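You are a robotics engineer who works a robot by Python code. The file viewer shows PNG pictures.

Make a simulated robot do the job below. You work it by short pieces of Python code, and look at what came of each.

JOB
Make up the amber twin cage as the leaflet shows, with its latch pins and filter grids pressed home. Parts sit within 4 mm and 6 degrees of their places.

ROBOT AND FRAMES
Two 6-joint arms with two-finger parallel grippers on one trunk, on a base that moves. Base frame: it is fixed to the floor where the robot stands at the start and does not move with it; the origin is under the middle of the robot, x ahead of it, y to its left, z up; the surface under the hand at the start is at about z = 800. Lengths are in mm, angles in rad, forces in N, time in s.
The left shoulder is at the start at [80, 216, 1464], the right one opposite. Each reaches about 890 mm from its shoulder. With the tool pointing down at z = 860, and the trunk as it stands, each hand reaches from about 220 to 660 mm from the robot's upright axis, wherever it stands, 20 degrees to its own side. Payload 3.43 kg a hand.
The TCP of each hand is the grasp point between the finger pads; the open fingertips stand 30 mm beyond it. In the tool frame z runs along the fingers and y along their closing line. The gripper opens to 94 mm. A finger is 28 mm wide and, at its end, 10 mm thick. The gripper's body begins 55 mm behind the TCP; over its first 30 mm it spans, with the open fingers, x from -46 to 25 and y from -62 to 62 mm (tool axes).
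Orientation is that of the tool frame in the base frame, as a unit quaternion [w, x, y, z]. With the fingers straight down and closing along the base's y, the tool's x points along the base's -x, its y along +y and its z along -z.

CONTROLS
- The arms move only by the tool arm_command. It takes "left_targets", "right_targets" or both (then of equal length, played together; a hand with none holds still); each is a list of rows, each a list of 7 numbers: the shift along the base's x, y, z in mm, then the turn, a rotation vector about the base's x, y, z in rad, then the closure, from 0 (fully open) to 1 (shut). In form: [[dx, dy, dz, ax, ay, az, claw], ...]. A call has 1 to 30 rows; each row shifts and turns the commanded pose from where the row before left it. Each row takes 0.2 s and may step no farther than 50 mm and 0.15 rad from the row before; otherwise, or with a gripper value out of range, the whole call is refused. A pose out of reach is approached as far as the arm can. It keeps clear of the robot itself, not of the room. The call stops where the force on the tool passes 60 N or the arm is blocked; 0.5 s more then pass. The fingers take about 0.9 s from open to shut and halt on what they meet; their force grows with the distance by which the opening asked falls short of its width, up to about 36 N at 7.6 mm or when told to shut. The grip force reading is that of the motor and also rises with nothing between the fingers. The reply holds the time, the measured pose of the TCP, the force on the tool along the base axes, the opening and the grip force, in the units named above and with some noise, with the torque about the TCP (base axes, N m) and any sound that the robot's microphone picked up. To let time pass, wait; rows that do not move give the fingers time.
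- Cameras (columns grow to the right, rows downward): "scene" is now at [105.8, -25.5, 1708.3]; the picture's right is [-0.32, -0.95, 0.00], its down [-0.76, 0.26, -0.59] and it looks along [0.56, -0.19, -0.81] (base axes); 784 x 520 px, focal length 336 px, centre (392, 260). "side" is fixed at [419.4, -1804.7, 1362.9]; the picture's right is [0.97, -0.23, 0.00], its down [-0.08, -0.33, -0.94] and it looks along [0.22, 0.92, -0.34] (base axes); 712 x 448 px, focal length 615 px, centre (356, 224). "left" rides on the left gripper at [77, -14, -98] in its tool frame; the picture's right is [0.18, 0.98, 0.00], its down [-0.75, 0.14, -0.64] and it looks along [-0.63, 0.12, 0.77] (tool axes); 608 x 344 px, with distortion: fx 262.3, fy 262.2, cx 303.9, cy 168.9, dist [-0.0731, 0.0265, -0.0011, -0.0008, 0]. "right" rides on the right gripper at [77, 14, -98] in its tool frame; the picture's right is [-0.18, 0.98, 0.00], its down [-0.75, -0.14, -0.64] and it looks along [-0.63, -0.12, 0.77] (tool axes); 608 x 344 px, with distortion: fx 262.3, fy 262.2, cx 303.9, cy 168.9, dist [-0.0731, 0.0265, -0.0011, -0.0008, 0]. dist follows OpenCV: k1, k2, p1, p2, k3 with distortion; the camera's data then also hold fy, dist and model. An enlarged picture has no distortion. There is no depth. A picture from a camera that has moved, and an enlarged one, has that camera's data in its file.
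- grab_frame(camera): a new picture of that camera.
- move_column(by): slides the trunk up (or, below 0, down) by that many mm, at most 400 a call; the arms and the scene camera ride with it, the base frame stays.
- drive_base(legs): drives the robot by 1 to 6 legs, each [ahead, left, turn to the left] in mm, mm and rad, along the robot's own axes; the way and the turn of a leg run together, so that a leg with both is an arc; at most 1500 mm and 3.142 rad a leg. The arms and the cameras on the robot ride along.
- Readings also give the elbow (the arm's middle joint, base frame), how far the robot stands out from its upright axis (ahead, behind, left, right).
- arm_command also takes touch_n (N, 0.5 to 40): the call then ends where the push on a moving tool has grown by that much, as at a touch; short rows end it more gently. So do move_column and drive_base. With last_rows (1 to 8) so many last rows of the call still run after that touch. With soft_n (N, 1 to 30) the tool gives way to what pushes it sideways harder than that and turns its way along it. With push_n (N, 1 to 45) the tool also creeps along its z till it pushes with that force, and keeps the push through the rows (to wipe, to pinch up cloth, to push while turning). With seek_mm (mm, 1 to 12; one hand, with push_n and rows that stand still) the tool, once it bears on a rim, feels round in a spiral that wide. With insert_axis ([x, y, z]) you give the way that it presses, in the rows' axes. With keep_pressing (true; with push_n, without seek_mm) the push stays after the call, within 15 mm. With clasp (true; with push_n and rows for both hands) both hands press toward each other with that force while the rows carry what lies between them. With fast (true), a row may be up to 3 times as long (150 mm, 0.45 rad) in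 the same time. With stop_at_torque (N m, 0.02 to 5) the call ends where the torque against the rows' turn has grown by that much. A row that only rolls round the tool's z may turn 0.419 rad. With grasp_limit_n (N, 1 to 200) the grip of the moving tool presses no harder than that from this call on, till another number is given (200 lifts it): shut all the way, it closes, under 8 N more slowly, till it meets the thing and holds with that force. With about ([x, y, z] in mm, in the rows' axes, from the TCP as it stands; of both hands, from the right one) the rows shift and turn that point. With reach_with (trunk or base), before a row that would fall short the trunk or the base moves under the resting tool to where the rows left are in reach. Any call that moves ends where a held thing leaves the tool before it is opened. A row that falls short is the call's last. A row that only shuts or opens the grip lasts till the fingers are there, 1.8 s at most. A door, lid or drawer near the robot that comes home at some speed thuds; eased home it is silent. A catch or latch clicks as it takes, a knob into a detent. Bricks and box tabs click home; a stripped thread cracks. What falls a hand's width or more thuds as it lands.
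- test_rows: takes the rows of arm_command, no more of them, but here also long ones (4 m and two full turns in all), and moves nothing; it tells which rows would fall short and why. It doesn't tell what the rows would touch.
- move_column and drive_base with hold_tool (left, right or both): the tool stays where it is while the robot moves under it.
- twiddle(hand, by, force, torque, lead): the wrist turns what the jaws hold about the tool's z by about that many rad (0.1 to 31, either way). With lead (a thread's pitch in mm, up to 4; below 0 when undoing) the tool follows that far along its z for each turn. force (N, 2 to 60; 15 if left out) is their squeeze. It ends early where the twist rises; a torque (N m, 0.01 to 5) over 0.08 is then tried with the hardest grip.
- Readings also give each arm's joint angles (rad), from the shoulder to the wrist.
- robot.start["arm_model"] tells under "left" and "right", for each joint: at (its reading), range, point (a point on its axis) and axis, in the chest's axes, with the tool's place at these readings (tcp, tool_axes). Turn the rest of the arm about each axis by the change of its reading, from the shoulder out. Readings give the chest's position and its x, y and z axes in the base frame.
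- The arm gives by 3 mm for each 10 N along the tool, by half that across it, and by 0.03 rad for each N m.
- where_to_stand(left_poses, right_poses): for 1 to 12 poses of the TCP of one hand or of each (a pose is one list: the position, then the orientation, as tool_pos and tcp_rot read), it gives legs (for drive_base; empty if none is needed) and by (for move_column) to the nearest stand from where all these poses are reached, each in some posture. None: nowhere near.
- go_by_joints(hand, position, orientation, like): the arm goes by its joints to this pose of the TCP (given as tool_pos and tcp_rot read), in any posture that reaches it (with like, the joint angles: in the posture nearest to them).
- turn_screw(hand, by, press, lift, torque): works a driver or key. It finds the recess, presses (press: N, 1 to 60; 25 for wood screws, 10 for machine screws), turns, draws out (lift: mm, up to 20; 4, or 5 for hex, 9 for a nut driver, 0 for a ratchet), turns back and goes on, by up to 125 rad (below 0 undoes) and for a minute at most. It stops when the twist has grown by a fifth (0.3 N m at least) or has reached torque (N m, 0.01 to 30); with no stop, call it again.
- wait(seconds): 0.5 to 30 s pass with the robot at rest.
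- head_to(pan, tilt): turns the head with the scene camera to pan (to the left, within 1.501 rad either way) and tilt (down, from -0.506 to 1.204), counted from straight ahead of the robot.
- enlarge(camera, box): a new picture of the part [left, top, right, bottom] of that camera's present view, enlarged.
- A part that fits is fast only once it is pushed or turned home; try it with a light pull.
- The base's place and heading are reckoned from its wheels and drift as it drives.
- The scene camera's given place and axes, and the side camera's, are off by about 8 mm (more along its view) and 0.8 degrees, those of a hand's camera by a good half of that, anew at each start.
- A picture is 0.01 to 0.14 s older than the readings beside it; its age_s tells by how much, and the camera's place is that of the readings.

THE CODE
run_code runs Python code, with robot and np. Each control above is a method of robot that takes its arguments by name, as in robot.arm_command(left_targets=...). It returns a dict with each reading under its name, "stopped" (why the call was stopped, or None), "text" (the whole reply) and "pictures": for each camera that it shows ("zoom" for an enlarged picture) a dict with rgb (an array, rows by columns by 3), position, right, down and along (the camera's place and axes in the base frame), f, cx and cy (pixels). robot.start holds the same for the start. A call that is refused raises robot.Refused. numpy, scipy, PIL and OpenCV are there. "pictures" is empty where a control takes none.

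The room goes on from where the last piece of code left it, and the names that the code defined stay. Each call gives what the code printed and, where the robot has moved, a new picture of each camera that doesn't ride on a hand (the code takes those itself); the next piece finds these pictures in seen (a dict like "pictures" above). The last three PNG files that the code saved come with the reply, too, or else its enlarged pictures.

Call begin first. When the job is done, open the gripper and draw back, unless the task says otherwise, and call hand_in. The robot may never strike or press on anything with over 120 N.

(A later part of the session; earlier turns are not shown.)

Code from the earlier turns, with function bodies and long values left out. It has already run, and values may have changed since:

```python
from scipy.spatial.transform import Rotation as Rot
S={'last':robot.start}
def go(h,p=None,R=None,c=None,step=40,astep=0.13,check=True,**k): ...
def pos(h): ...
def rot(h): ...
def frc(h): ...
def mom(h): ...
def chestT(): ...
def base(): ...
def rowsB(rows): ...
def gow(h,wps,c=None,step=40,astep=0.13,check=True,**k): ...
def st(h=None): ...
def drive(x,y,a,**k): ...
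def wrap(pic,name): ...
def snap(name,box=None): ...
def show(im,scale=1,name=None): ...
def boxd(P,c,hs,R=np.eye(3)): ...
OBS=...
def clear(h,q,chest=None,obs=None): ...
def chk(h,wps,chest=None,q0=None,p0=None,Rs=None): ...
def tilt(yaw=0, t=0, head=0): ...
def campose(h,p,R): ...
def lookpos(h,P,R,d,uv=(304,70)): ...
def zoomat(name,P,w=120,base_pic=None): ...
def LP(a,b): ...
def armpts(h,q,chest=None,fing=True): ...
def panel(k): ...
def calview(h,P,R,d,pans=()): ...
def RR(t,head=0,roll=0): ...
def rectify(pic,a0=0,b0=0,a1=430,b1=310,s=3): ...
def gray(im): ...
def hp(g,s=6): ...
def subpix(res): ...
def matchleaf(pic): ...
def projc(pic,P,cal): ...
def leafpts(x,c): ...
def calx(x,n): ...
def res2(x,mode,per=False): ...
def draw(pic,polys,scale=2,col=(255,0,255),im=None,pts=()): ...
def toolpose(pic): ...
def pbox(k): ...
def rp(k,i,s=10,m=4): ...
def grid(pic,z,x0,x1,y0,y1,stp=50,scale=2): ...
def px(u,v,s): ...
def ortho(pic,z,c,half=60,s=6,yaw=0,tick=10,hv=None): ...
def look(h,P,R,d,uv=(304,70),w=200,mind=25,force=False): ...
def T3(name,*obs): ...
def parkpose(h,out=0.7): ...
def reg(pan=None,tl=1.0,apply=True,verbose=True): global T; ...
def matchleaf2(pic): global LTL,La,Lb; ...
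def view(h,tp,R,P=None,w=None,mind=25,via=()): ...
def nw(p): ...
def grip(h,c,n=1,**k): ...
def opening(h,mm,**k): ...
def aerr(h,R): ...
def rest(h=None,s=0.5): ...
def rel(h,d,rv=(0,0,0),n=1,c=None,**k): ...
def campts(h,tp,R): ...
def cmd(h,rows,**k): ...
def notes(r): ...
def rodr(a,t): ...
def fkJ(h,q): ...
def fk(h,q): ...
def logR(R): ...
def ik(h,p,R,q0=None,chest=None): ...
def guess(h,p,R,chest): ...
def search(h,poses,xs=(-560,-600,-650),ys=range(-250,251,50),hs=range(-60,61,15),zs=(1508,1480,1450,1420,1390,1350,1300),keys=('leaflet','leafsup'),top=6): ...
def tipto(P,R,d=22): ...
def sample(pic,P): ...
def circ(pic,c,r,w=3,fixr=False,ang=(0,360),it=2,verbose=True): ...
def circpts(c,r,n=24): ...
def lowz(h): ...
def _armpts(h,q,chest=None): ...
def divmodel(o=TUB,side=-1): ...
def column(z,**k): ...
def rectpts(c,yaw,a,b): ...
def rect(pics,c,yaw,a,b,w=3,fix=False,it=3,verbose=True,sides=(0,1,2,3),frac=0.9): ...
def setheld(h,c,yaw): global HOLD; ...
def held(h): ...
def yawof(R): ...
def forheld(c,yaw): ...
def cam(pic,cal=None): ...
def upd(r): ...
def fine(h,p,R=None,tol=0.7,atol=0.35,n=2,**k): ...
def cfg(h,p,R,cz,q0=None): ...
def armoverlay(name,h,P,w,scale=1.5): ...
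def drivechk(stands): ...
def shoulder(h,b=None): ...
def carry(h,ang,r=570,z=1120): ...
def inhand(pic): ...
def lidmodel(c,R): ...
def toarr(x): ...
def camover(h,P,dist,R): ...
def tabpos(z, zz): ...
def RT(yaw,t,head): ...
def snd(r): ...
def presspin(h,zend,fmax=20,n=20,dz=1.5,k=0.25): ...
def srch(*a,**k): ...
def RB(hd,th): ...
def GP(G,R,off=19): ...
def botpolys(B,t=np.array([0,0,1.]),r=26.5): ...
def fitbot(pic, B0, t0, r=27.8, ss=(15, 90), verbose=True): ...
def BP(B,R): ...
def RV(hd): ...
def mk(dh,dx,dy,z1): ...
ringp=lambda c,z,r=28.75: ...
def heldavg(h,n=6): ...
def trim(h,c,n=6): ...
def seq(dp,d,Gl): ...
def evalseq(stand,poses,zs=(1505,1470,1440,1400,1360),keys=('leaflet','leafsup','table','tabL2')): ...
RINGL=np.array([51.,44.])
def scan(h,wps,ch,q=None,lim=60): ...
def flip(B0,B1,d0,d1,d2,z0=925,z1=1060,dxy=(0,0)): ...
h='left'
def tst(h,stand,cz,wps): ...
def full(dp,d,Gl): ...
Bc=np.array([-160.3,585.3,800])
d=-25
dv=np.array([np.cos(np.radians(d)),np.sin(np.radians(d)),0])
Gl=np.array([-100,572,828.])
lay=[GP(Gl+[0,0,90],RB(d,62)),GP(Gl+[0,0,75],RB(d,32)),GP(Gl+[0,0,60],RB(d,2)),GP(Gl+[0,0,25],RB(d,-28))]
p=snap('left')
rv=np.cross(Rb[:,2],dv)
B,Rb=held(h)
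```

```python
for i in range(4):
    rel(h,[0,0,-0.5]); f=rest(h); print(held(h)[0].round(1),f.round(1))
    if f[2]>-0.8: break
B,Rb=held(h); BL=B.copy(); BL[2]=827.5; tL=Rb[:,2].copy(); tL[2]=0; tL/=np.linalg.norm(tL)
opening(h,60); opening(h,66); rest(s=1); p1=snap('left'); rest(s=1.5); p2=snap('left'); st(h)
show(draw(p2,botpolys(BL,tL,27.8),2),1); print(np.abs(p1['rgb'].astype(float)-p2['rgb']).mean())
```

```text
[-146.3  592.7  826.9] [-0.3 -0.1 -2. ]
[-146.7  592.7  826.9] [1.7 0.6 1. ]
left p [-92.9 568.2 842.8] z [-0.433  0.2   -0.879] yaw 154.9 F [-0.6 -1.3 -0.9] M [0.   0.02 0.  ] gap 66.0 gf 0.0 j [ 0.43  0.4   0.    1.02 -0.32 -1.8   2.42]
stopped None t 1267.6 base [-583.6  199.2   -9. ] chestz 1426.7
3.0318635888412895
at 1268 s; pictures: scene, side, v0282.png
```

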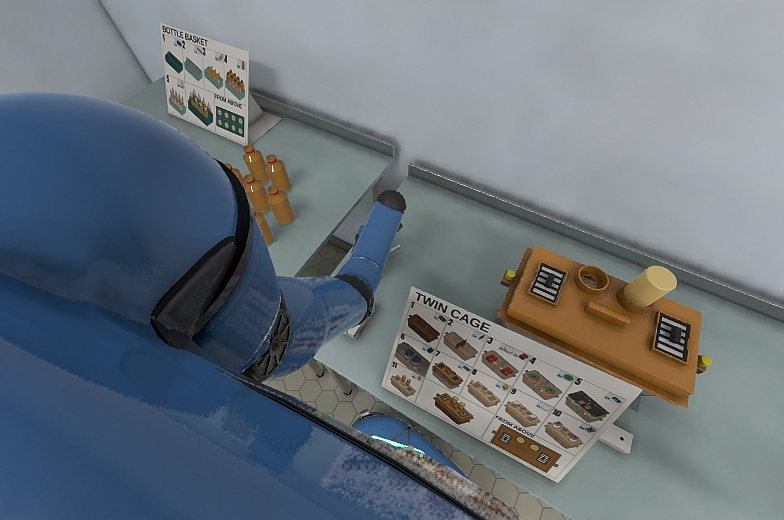

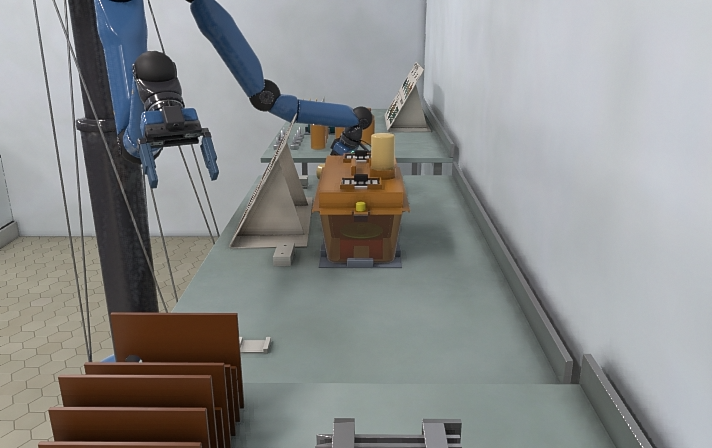

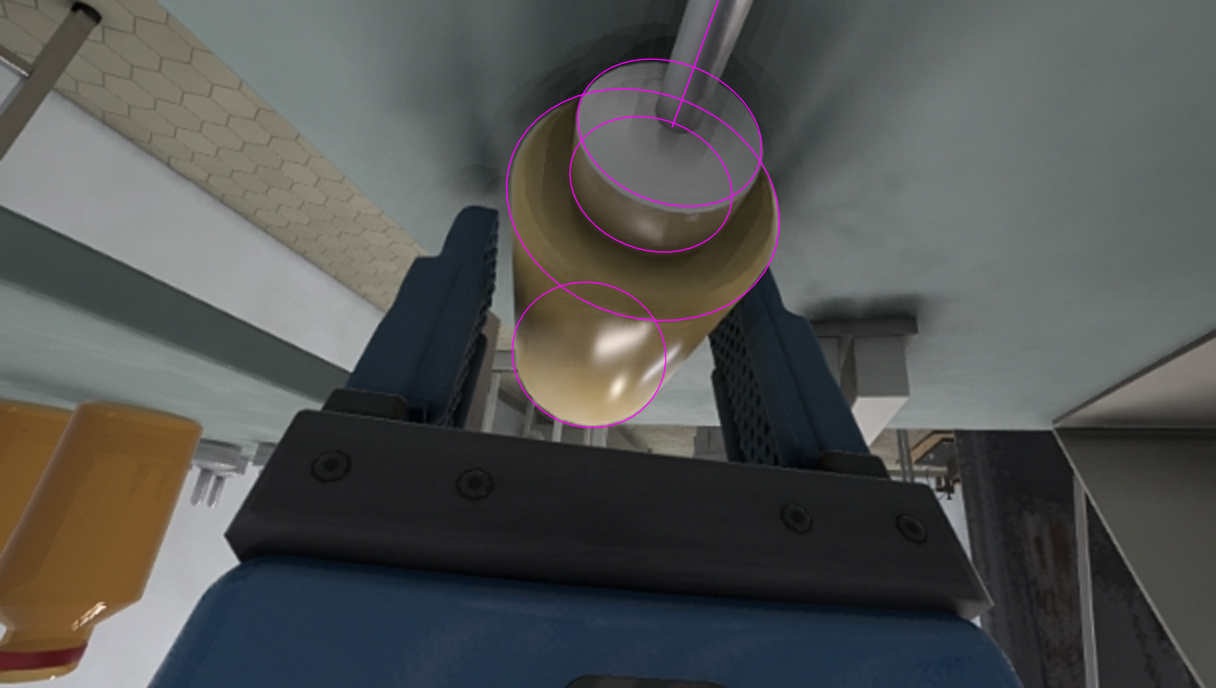

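```python
opening(h,72)
d=np.degrees(np.arctan2(tL[1],tL[0])); dv=tL
piv=[GP(BL+dv*(52-31*i/8)+[0,0,0.5+2*np.sin(np.pi*i/8)],RB(d,-28.5+78.5*i/8)) for i in range(1,9)]
print(d,chk(h,piv))
r=gow(h,piv,step=20,astep=0.09,touch_n=4); st(h)
p=snap('left'); show(draw(p,botpolys(BL,tL,27.8),2),1)
```

```text
-25.006698226685597 (0.0, {'leaflet': 51, 'table': 14, 'tabL2': 59, 'holder': 15}, array([ 1.11, -0.07,  0.  ,  1.46,  0.89, -1.32,  1.56]))
left p [-142.   591.   839.8] z [ 0.691 -0.326 -0.646] yaw 154.9 F [ 0.4 -0.2  0.2] M [-0.02  0.05 -0.02] gap 72.0 gf 0.1 j [ 1.11 -0.06  0.    1.46  0.89 -1.33  1.56]
stopped None t 1271.8 base [-583.6  199.2   -9. ] chestz 1426.7
at 1272 s; pictures: scene, side, v0283.png
```

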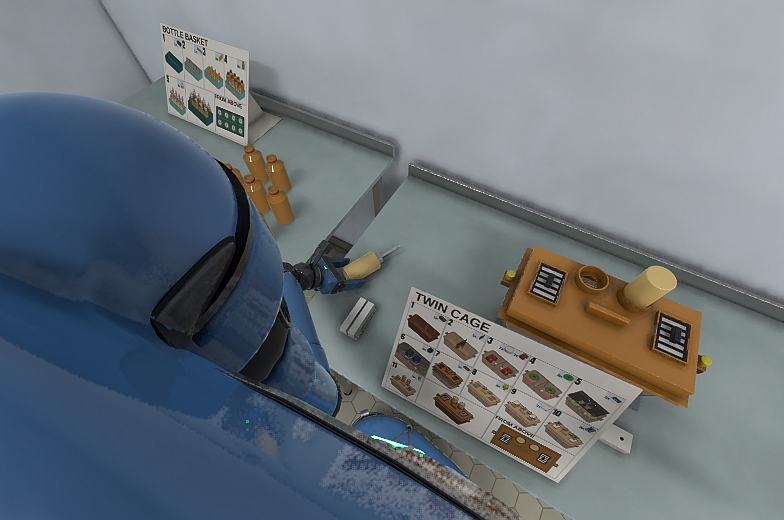

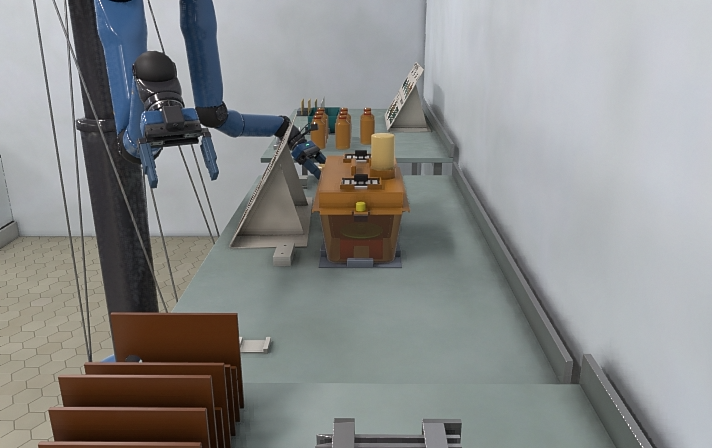

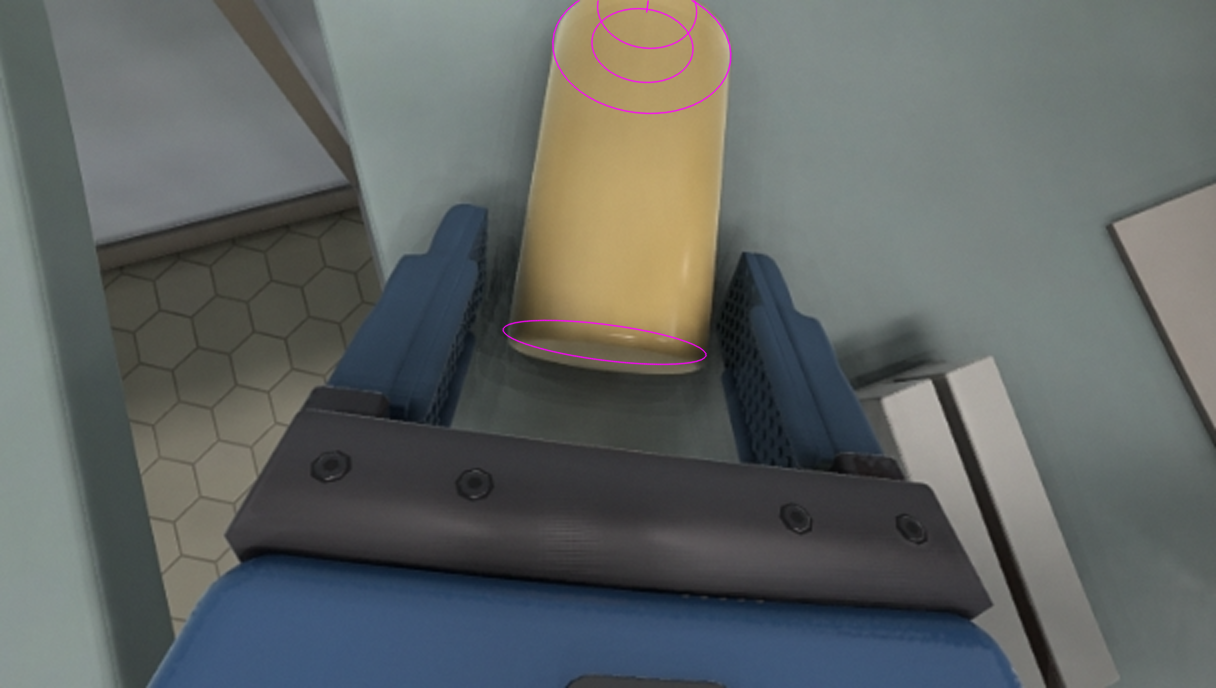

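```python
opening(h,62); grip(h,1,grasp_limit_n=8); grip(h,1,grasp_limit_n=200); rest(s=0.5); st(h)
Rbot=np.c_[np.cross([0,0,1.],tL),[0,0,1.],tL]; print(np.linalg.det(Rbot))
HOLD={'t':rot(h).T@(BL-pos(h)),'R':rot(h).T@Rbot}; print(HOLD)
p=snap('left'); show(draw(p,botpolys(BL,tL,27.8),2),1)
r=rel(h,[0,0,30],n=5); st(h); rest(s=1)
B,Rb=held(h); p=snap('left'); show(draw(p,botpolys(B,Rb[:,2],27.8),2),1)
ps=zoomat('scene',B+Rb[:,2]*90,130); show(draw(ps,botpolys(B,Rb[:,2],27.8),1.5),1)
```

```text
left p [-141.5  589.5  841.4] z [ 0.69  -0.323 -0.648] yaw 155.0 F [-0.2 -0.8  0.4] M [ 0.03 -0.    0.  ] gap 54.2 gf 35.8 j [ 1.11 -0.07  0.    1.47  0.88 -1.32  1.56]
stopped None t 1274.8 base [-583.6  199.2   -9. ] chestz 1427.5
1.0
{'t': array([-14.487457  ,  -0.67562543,   4.41156359]), 'R': array([[ 0.00168288,  0.76188791,  0.64770671],
       [-0.99999817,  0.00186955,  0.00039908],
       [-0.00090687, -0.6477062 ,  0.76188966]])}
left p [-142.5  590.2  870.8] z [ 0.688 -0.324 -0.649] yaw 154.9 F [-0.9 -0.  -2.8] M [0.01 0.11 0.  ] gap 54.2 gf 35.6 j [ 1.11 -0.09  0.    1.59  0.86 -1.39  1.64]
stopped None t 1276.4 base [-583.6  199.2   -9. ] chestz 1426.2
at 1277 s; pictures: scene, side, v0284.png, v0285.png, v0286.png
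```

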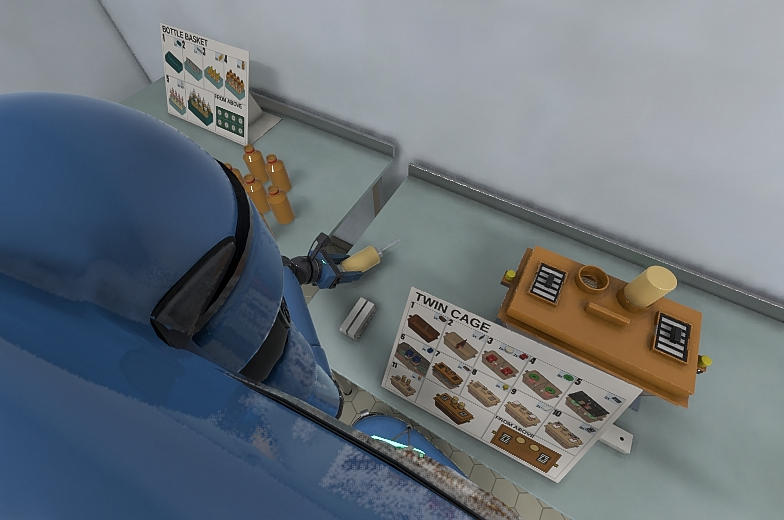

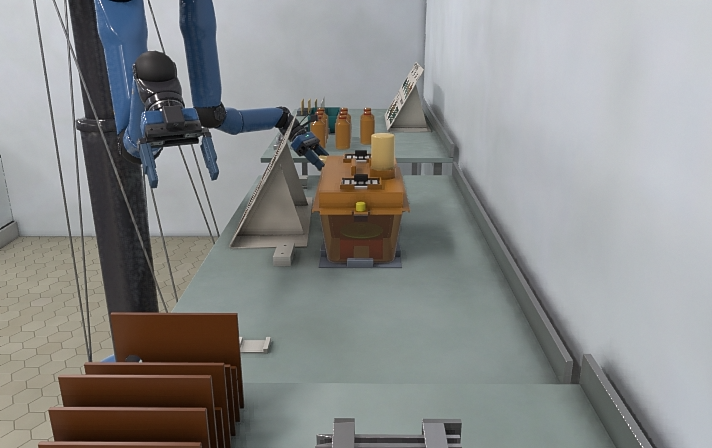

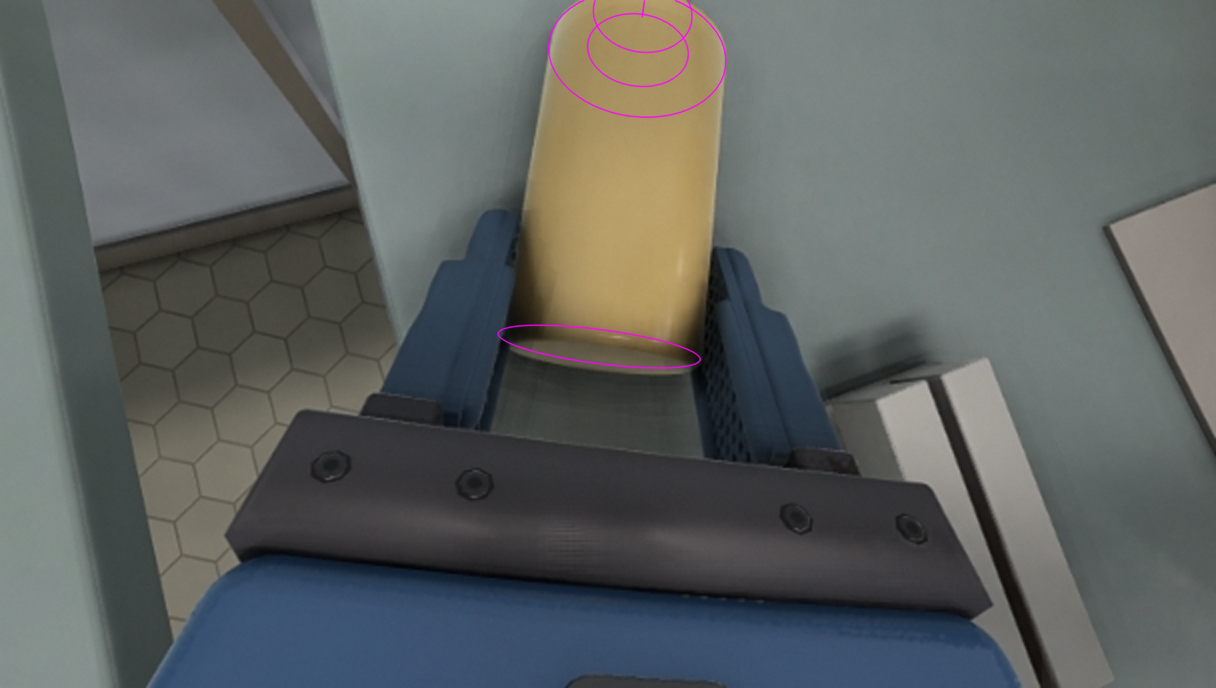

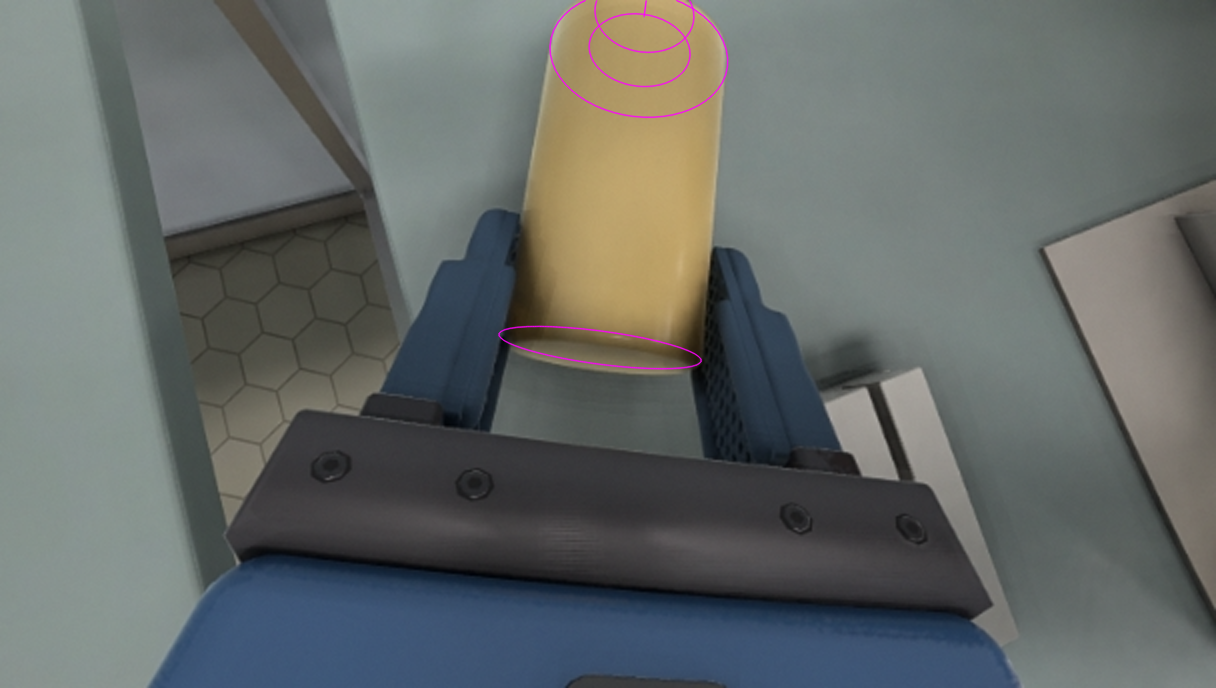

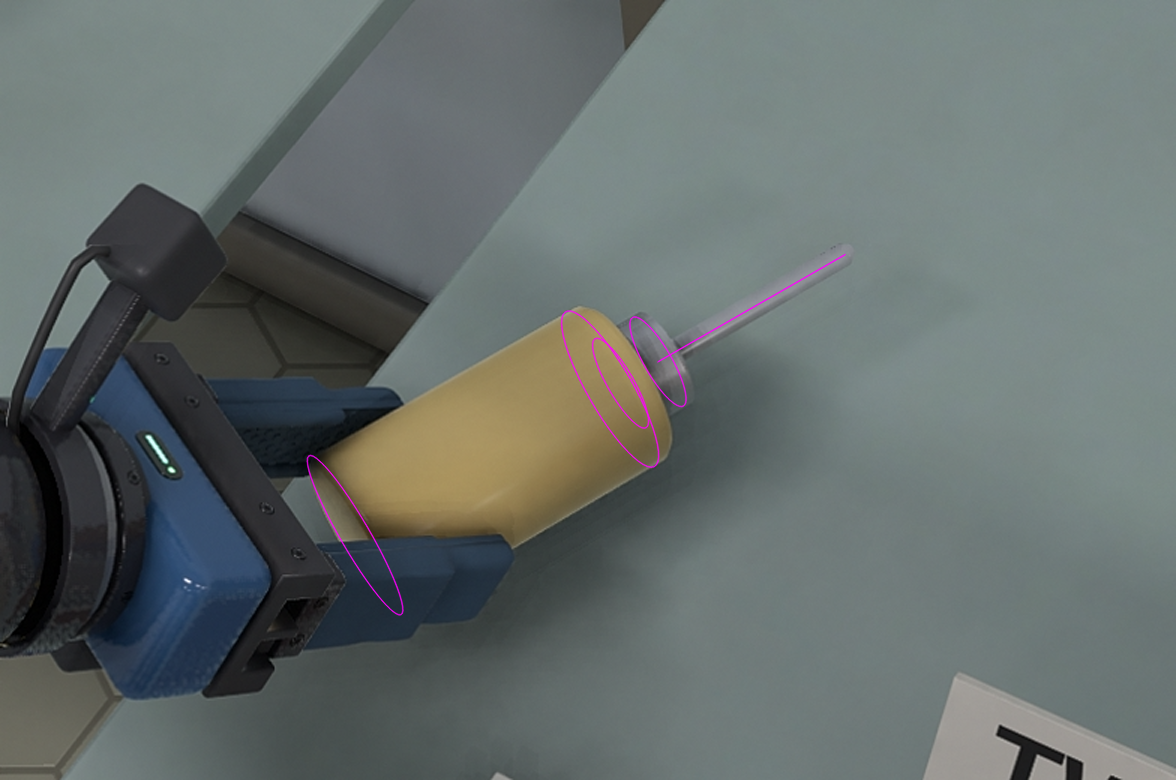

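```python
HOLD['t'][1]=0.4; t_=HOLD['R'][:,2].copy(); t_[1]=-0.007; t_/=np.linalg.norm(t_); x_=np.cross(HOLD['R'][:,1],t_); x_/=np.linalg.norm(x_); HOLD['R']=np.c_[x_,np.cross(t_,x_),t_]
th0=np.degrees(np.arctan2(t_[0],t_[2]))
column(1505); st(h); B,Rb=held(h); print(B.round())
w=flip(B[:2],(-80,560),-25,-45,-130,z0=935,z1=1065,dxy=(30,-30))[2:]
w2=[BP([-20,430,1140],RV(10)),BP([10,320,1215],RV(-25)),BP([30,200,1225],RV(-45)),BP([*RINGL,1225],RV(-55))]
print(chk(h,w)); print(chk(h,w+w2)); print(tst(h,base(),S['last']['chest position'][2],w+w2+[BP([*RINGL,1080],RV(-55))]))
for P,R in w+w2: 
    Bq=P+R@HOLD['t']; print(Bq.round(),(Bq+R@HOLD['R'][:,2]*186).round())
```

```text
left p [-141.4  590.7  948.2] z [ 0.688 -0.323 -0.65 ] yaw 154.8 F [-0.4  0.3 -2.3] M [0.03 0.09 0.  ] gap 54.2 gf 35.0 j [ 1.11 -0.09  0.    1.58  0.86 -1.39  1.64]
stopped None t 1278.9 base [-583.6  199.2   -9. ] chestz 1505.3
[-147.  593.  934.]
(0.0, {'leaflet': 54}, array([ 0.22, -0.06,  0.  ,  1.98, -0.49, -1.41,  0.76]))
(0.0, {'leaflet': 51}, array([-0.33,  0.54,  0.  ,  1.68,  0.3 , -1.57, -0.37]))
every row is in reach
[-80. 560. 935.] [ 52. 429. 936.]
[-75. 555. 957.] [ 18. 401. 909.]
[-70. 550. 978.] [-22. 396. 886.]
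[ -65.  545. 1000.] [-58. 413. 869.]
[ -60.  540. 1022.] [-78. 448. 861.]
[ -55.  535. 1043.] [-75. 491. 864.]
[ -50.  530. 1065.] [-49. 529. 879.]
[ -20.  430. 1140.] [-20. 429. 954.]
[  10.  320. 1215.] [   9.  319. 1029.]
[  30.  200. 1225.] [  29.  199. 1039.]
[  51.   44. 1225.] [  50.   43. 1039.]
at 1279 s; pictures: scene, side
```

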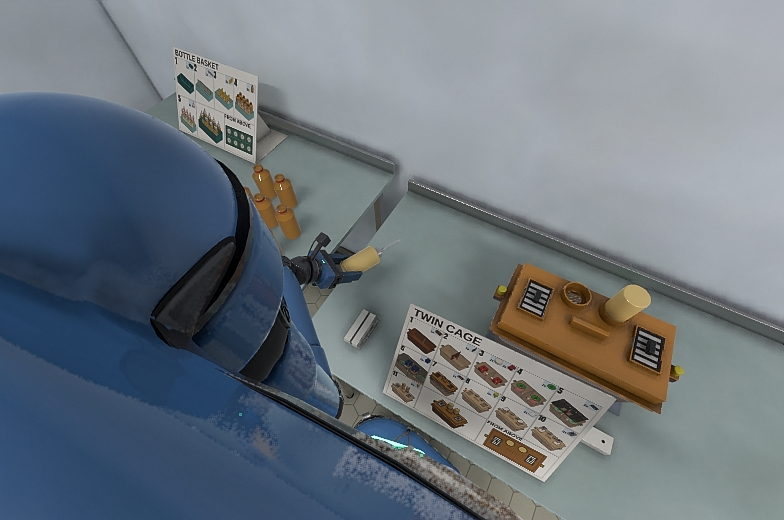

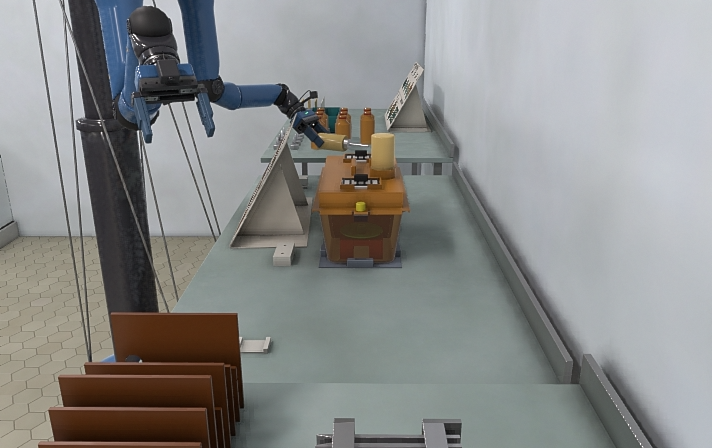

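```python
upd(robot.head_to(pan=-0.1,tilt=0.85)); rest(s=0.5)
ps=zoomat('scene',[51,20,1010],130)
cL,rL=circ(ps,[51,44,1004],28.75,w=2.0)
show(draw(ps,[ringp(cL,1004,rL),ringp(cL,1004,31.5)]+botpolys(np.array([50.4,-43.5,1081.]),[0,0,-1],27.8)[:1],1.5),1)
r=gow(h,w,step=30,astep=0.10); st(h); B,Rb=held(h); print(B.round(1),Rb[:,2].round(3))
p=snap('left'); show(draw(p,botpolys(B,Rb[:,2],27.8),2),1)
```

```text
circ [  51.    45.7 1004. ] r 28.24 inl 72
left p [ -59.6  518.9 1060.2] z [ 0.414  0.497 -0.762] yaw 50.3 F [ 0.4 -0.2 -2.6] M [-0.05 -0.   -0.01] gap 54.2 gf 35.0 j [ 0.22 -0.06  0.    1.99 -0.49 -1.42  0.76]
stopped None t 1286.9 base [-583.6  199.2   -9. ] chestz 1505.3
[ -51.   529.9 1066.2] [ 0.006 -0.006 -1.   ]
at 1287 s; pictures: scene, side, v0287.png, v0288.png
```

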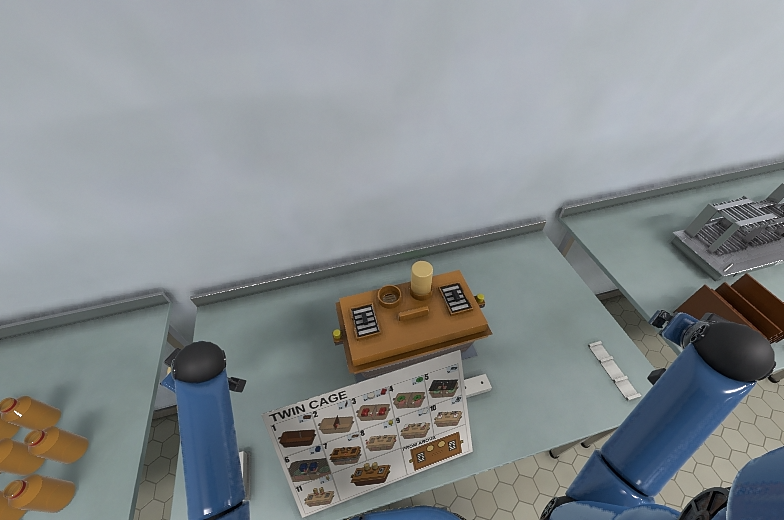

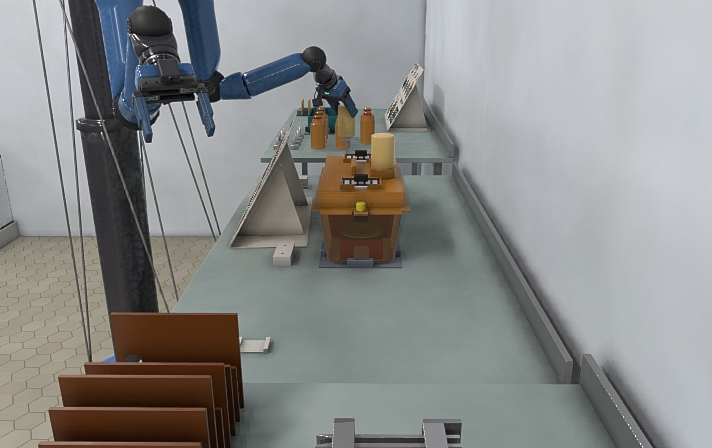

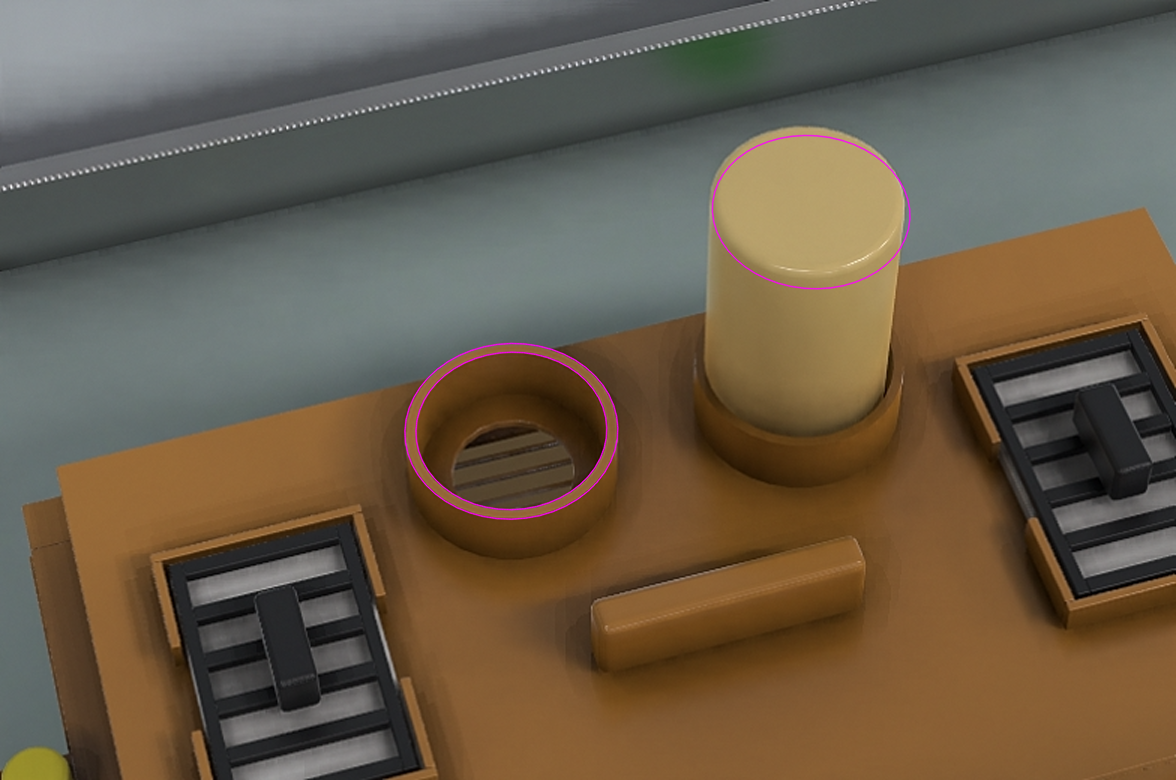

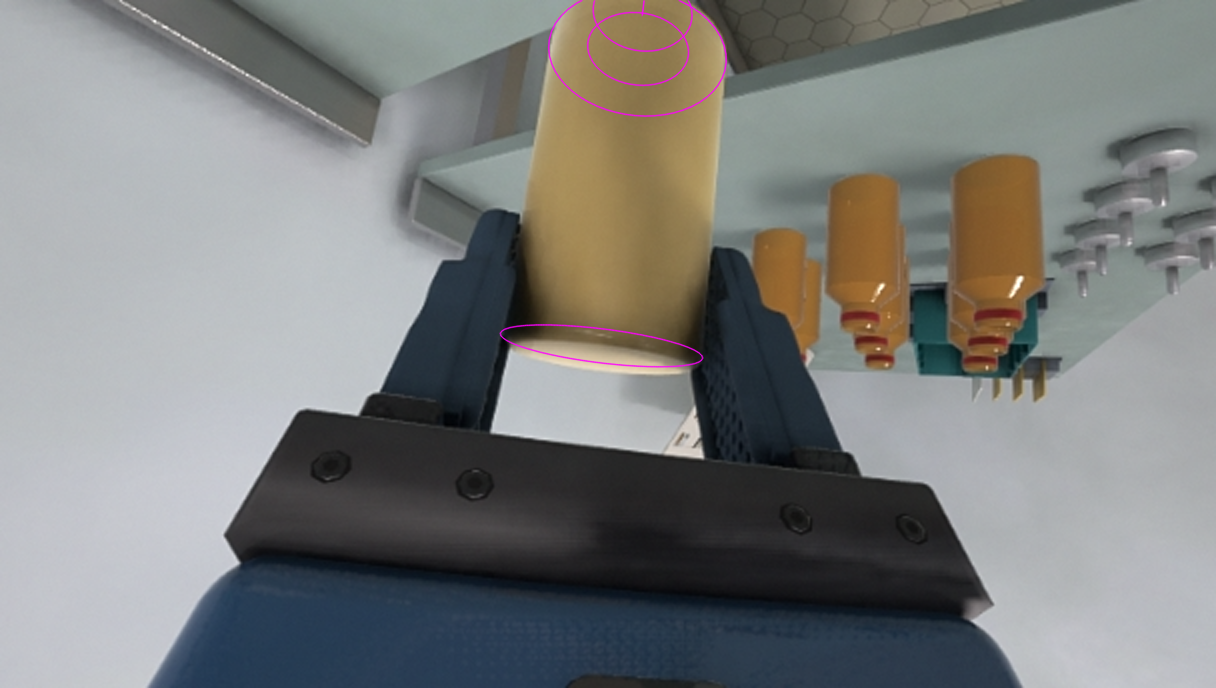

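```python
RINGL=np.array([51.0,45.7])
def RV2(hd):
    R=RV(hd); t=R@HOLD['R'][:,2]; return Rot.from_rotvec(np.cross(t,[0,0,-1.])).as_matrix()@R
w2=[BP([-20,430,1140],RV2(10)),BP([10,320,1215],RV2(-25)),BP([30,200,1225],RV2(-45)),BP([*RINGL,1225],RV2(-55))]
print(chk(h,w2))
r=gow(h,w2[:2],step=35); r=gow(h,w2[2:],step=35); r=go(h,*BP([*RINGL,1205],RV2(-55))); st(h)
def heldavg(h,n=5):
    Bs=[];Ts=[]
    for _ in range(n):
        upd(robot.wait(seconds=0.5)); B,Rb=held(h); Bs.append(B); Ts.append(Rb[:,2])
    return np.mean(Bs,0),np.mean(Ts,0),np.std(Bs,0)
B,t,sd=heldavg(h); print(B.round(1),t.round(4),sd.round(2))
sc=snap('scene'); ps=zoomat('scene',[*RINGL,1060],130,sc)
pd=snap('side',[315,100,450,185])
polys=botpolys(B,t,27.8)
show(draw(ps,polys+[ringp(RINGL,1004,28.2)],1.5),1); show(draw(pd,polys+[ringp(RINGL,1004)],1.5),1)
```

```text
(0.0, {'leaflet': 51}, array([-0.33,  0.54,  0.  ,  1.68,  0.29, -1.57, -0.37]))
left p [  45.3   56.1 1198. ] z [ 0.373 -0.532 -0.76 ] yaw -54.9 F [-0.1 -0.  -2.5] M [ 0.07  0.03 -0.02] gap 54.1 gf 35.6 j [-0.33  0.51  0.    1.66  0.3  -1.52 -0.39]
stopped None t 1293.2 base [-583.6  199.2   -9. ] chestz 1506.0
[  53.6   45.3 1204.1] [-0.0043 -0.0067 -1.    ] [0.02 0.09 0.07]
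at 1296 s; pictures: scene, side, v0289.png, v0290.png
```

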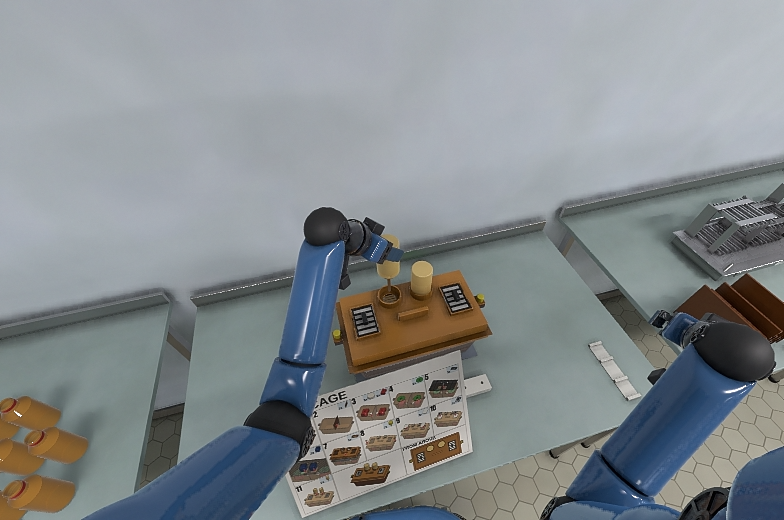

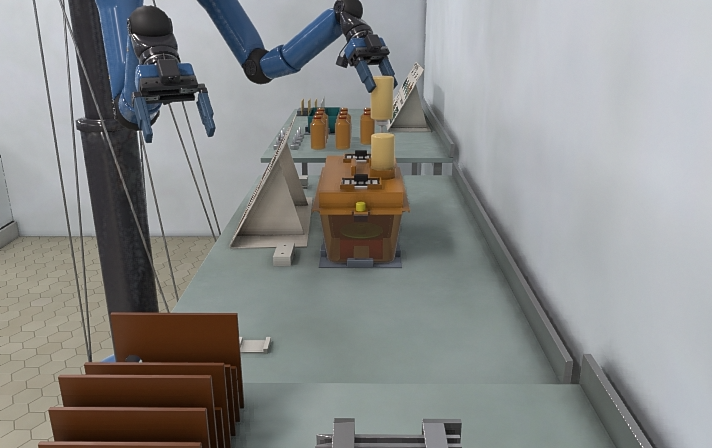

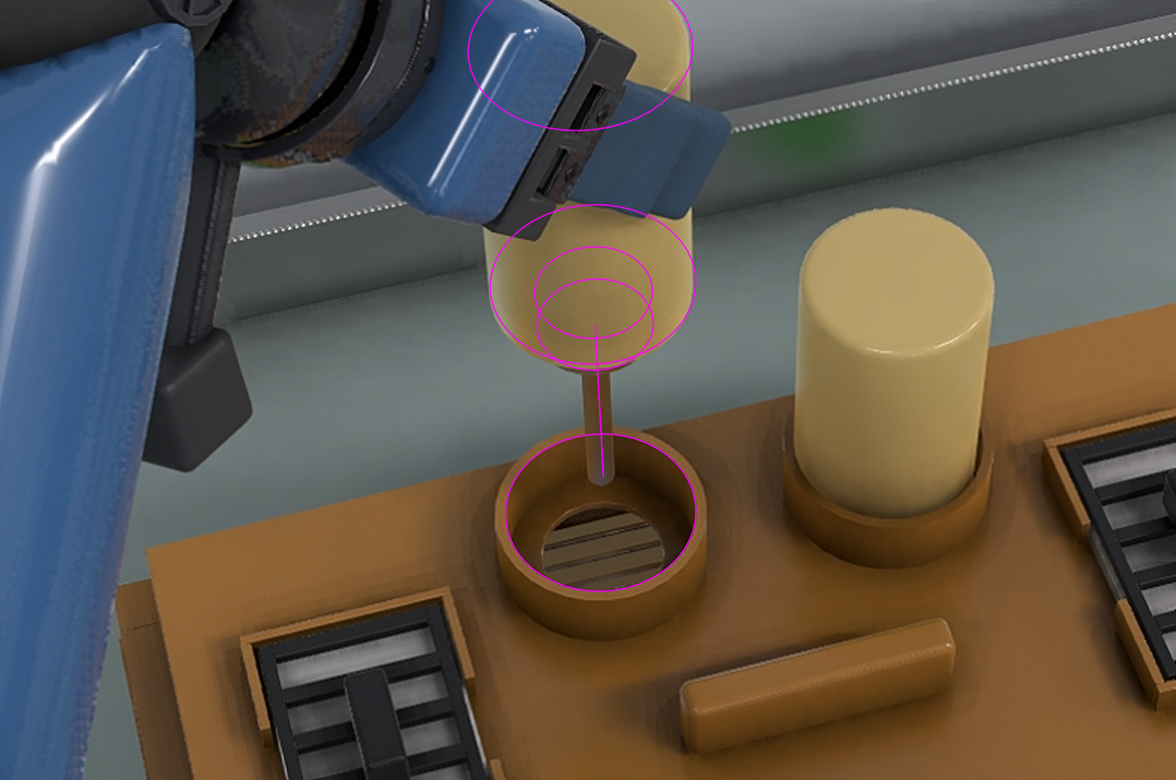

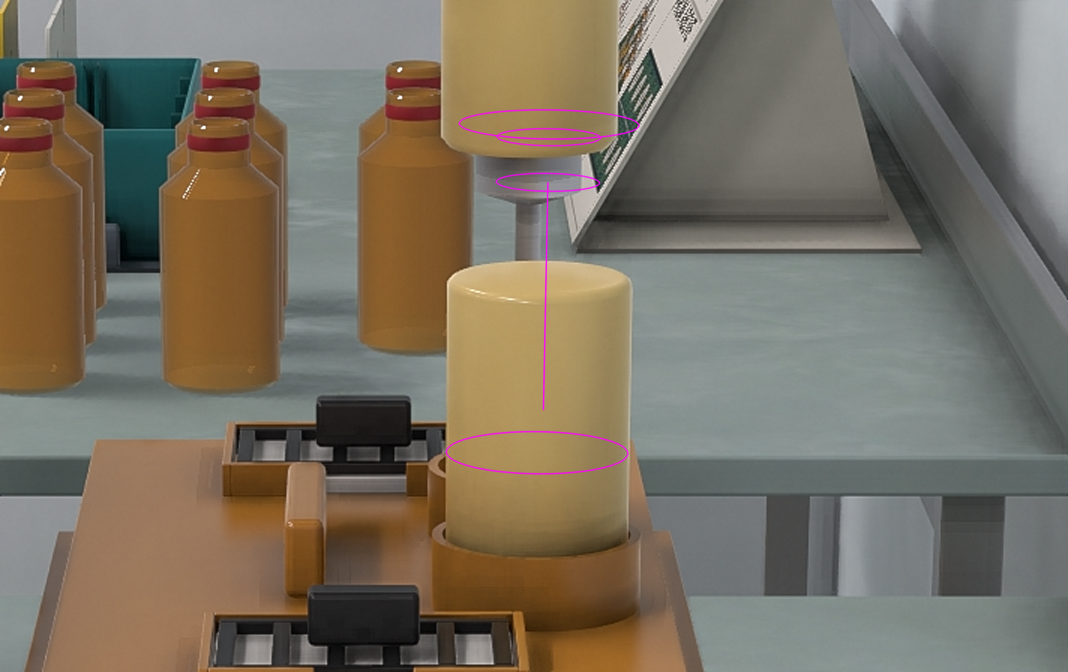

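```python
r=rel(h,[0,0.4,1112-B[2]],n=16,touch_n=2.5); st(h); B,t,sd=heldavg(h,2); print(B.round(1),t.round(4))
ps=zoomat('scene',[*RINGL,1030],130)
pd=snap('side',[315,100,450,185])
show(draw(ps,botpolys(B,t,27.8)[:2]+[ringp(RINGL,1004,28.2)],1.5),1); show(pd['rgb'],1.5)
```

```text
left p [  42.5   56.4 1107. ] z [ 0.373 -0.532 -0.76 ] yaw -54.9 F [ 0.5 -0.4 -2.4] M [0.04 0.02 0.01] gap 54.1 gf 35.4 j [-0.33  0.42  0.    1.5   0.31 -1.28 -0.46]
stopped None t 1299.8 base [-583.6  199.2   -9. ] chestz 1505.9
[  50.7   45.2 1113.1] [-0.0025 -0.0073 -1.    ]
at 1301 s; pictures: scene, side, v0291.png, v0292.png
```

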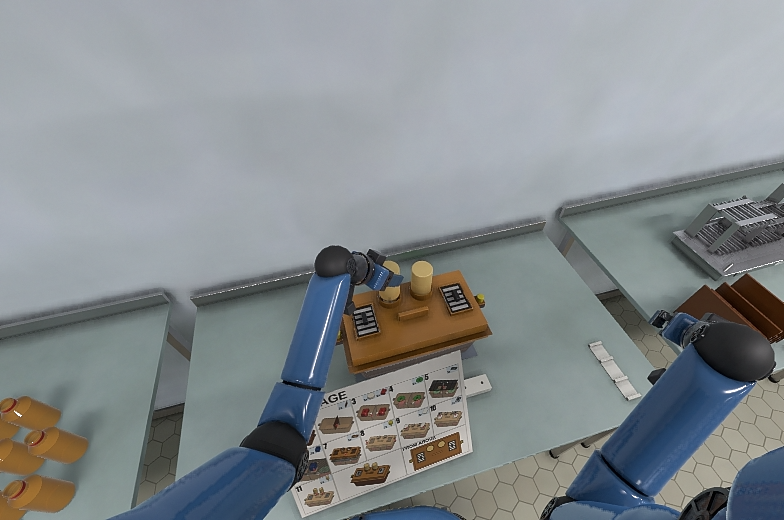

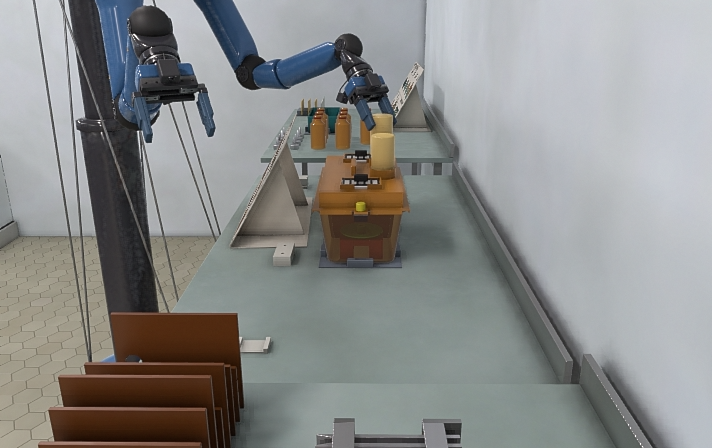

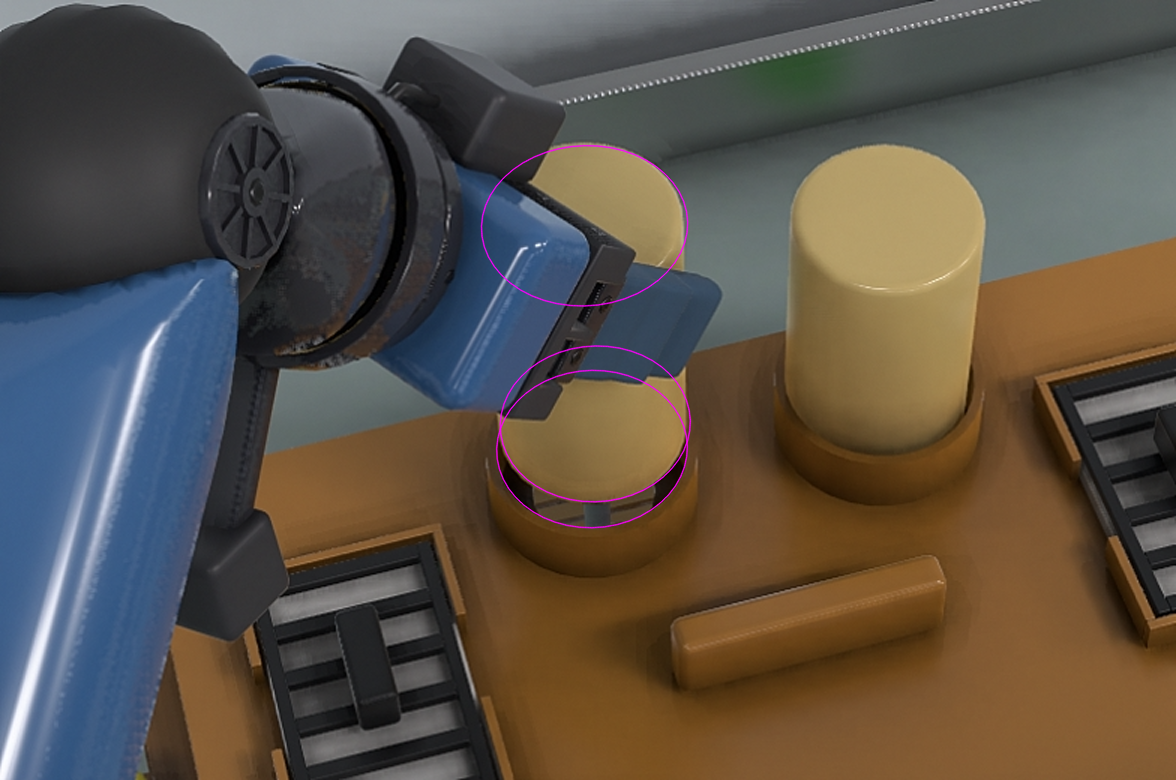

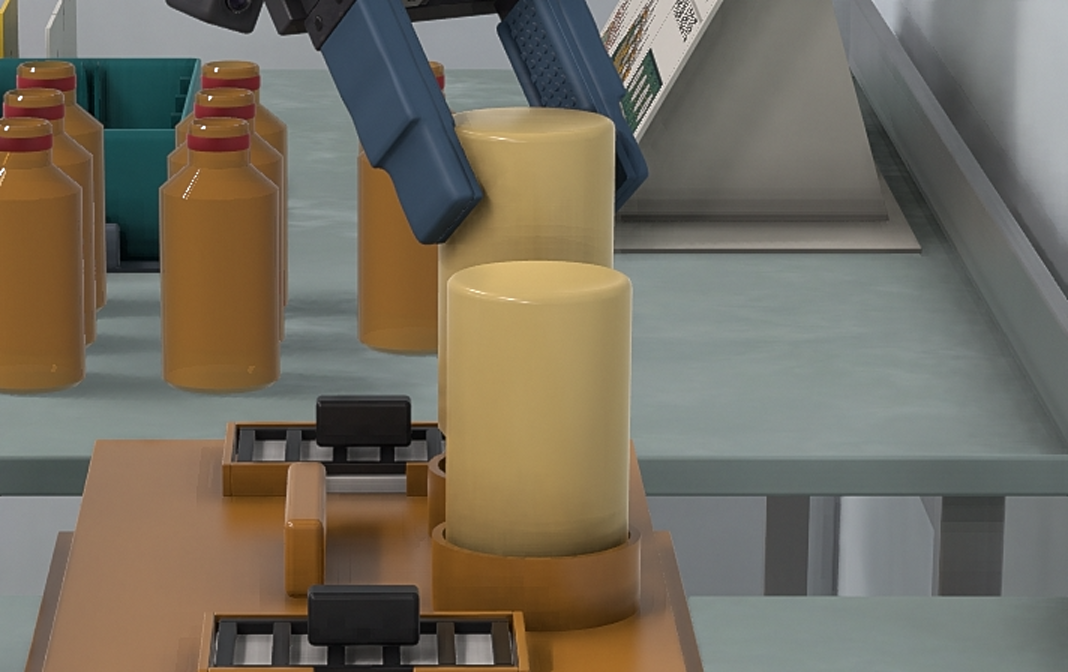

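```python
r=rel(h,[0.2,0,-38],n=20,touch_n=2.5); st(h); print(held(h)[0].round(1), rest(h))
if held(h)[0][2]<1085:
    for i in range(4):
        rel(h,[0,0,-0.8]); f=rest(h); print(held(h)[0].round(1),f.round(1),mom(h).round(2))
        if f[2]>2: break
pd=snap('side',[315,100,450,185]); show(pd['rgb'],1.5)
```

```text
>> stopped in row 19 (left hand): the force on the tool changed by as much as was asked; 
left p [  43.4   55.6 1075.3] z [ 0.375 -0.532 -0.759] yaw -54.9 F [-0.5 -0.2 -2.4] M [ 0.05  0.01 -0.01] gap 54.1 gf 35.2 j [-0.33  0.4   0.    1.43  0.32 -1.2  -0.49]
stopped stopped in row 19 (left hand): the force on the tool changed by as much as was asked; the commanded pose now lies on the row's line, as far along as the tool got t 1305.2 base [-583.6  199.2   -9. ] chestz 1505.9
[  51.7   44.5 1081.4] [-0.72560167 -0.39179359 -0.9       ]
[  51.3   45.8 1081.2] [-0.1 -0.9  1.1] [-0.04 -0.03  0.02]
[  51.2   45.9 1081.5] [ 0.3 -1.1  1.6] [ 0.   -0.04 -0.04]
[  51.4   45.9 1081.5] [ 1.4 -0.6  3.4] [0.02 0.   0.01]
at 1308 s; pictures: scene, side, v0293.png
```

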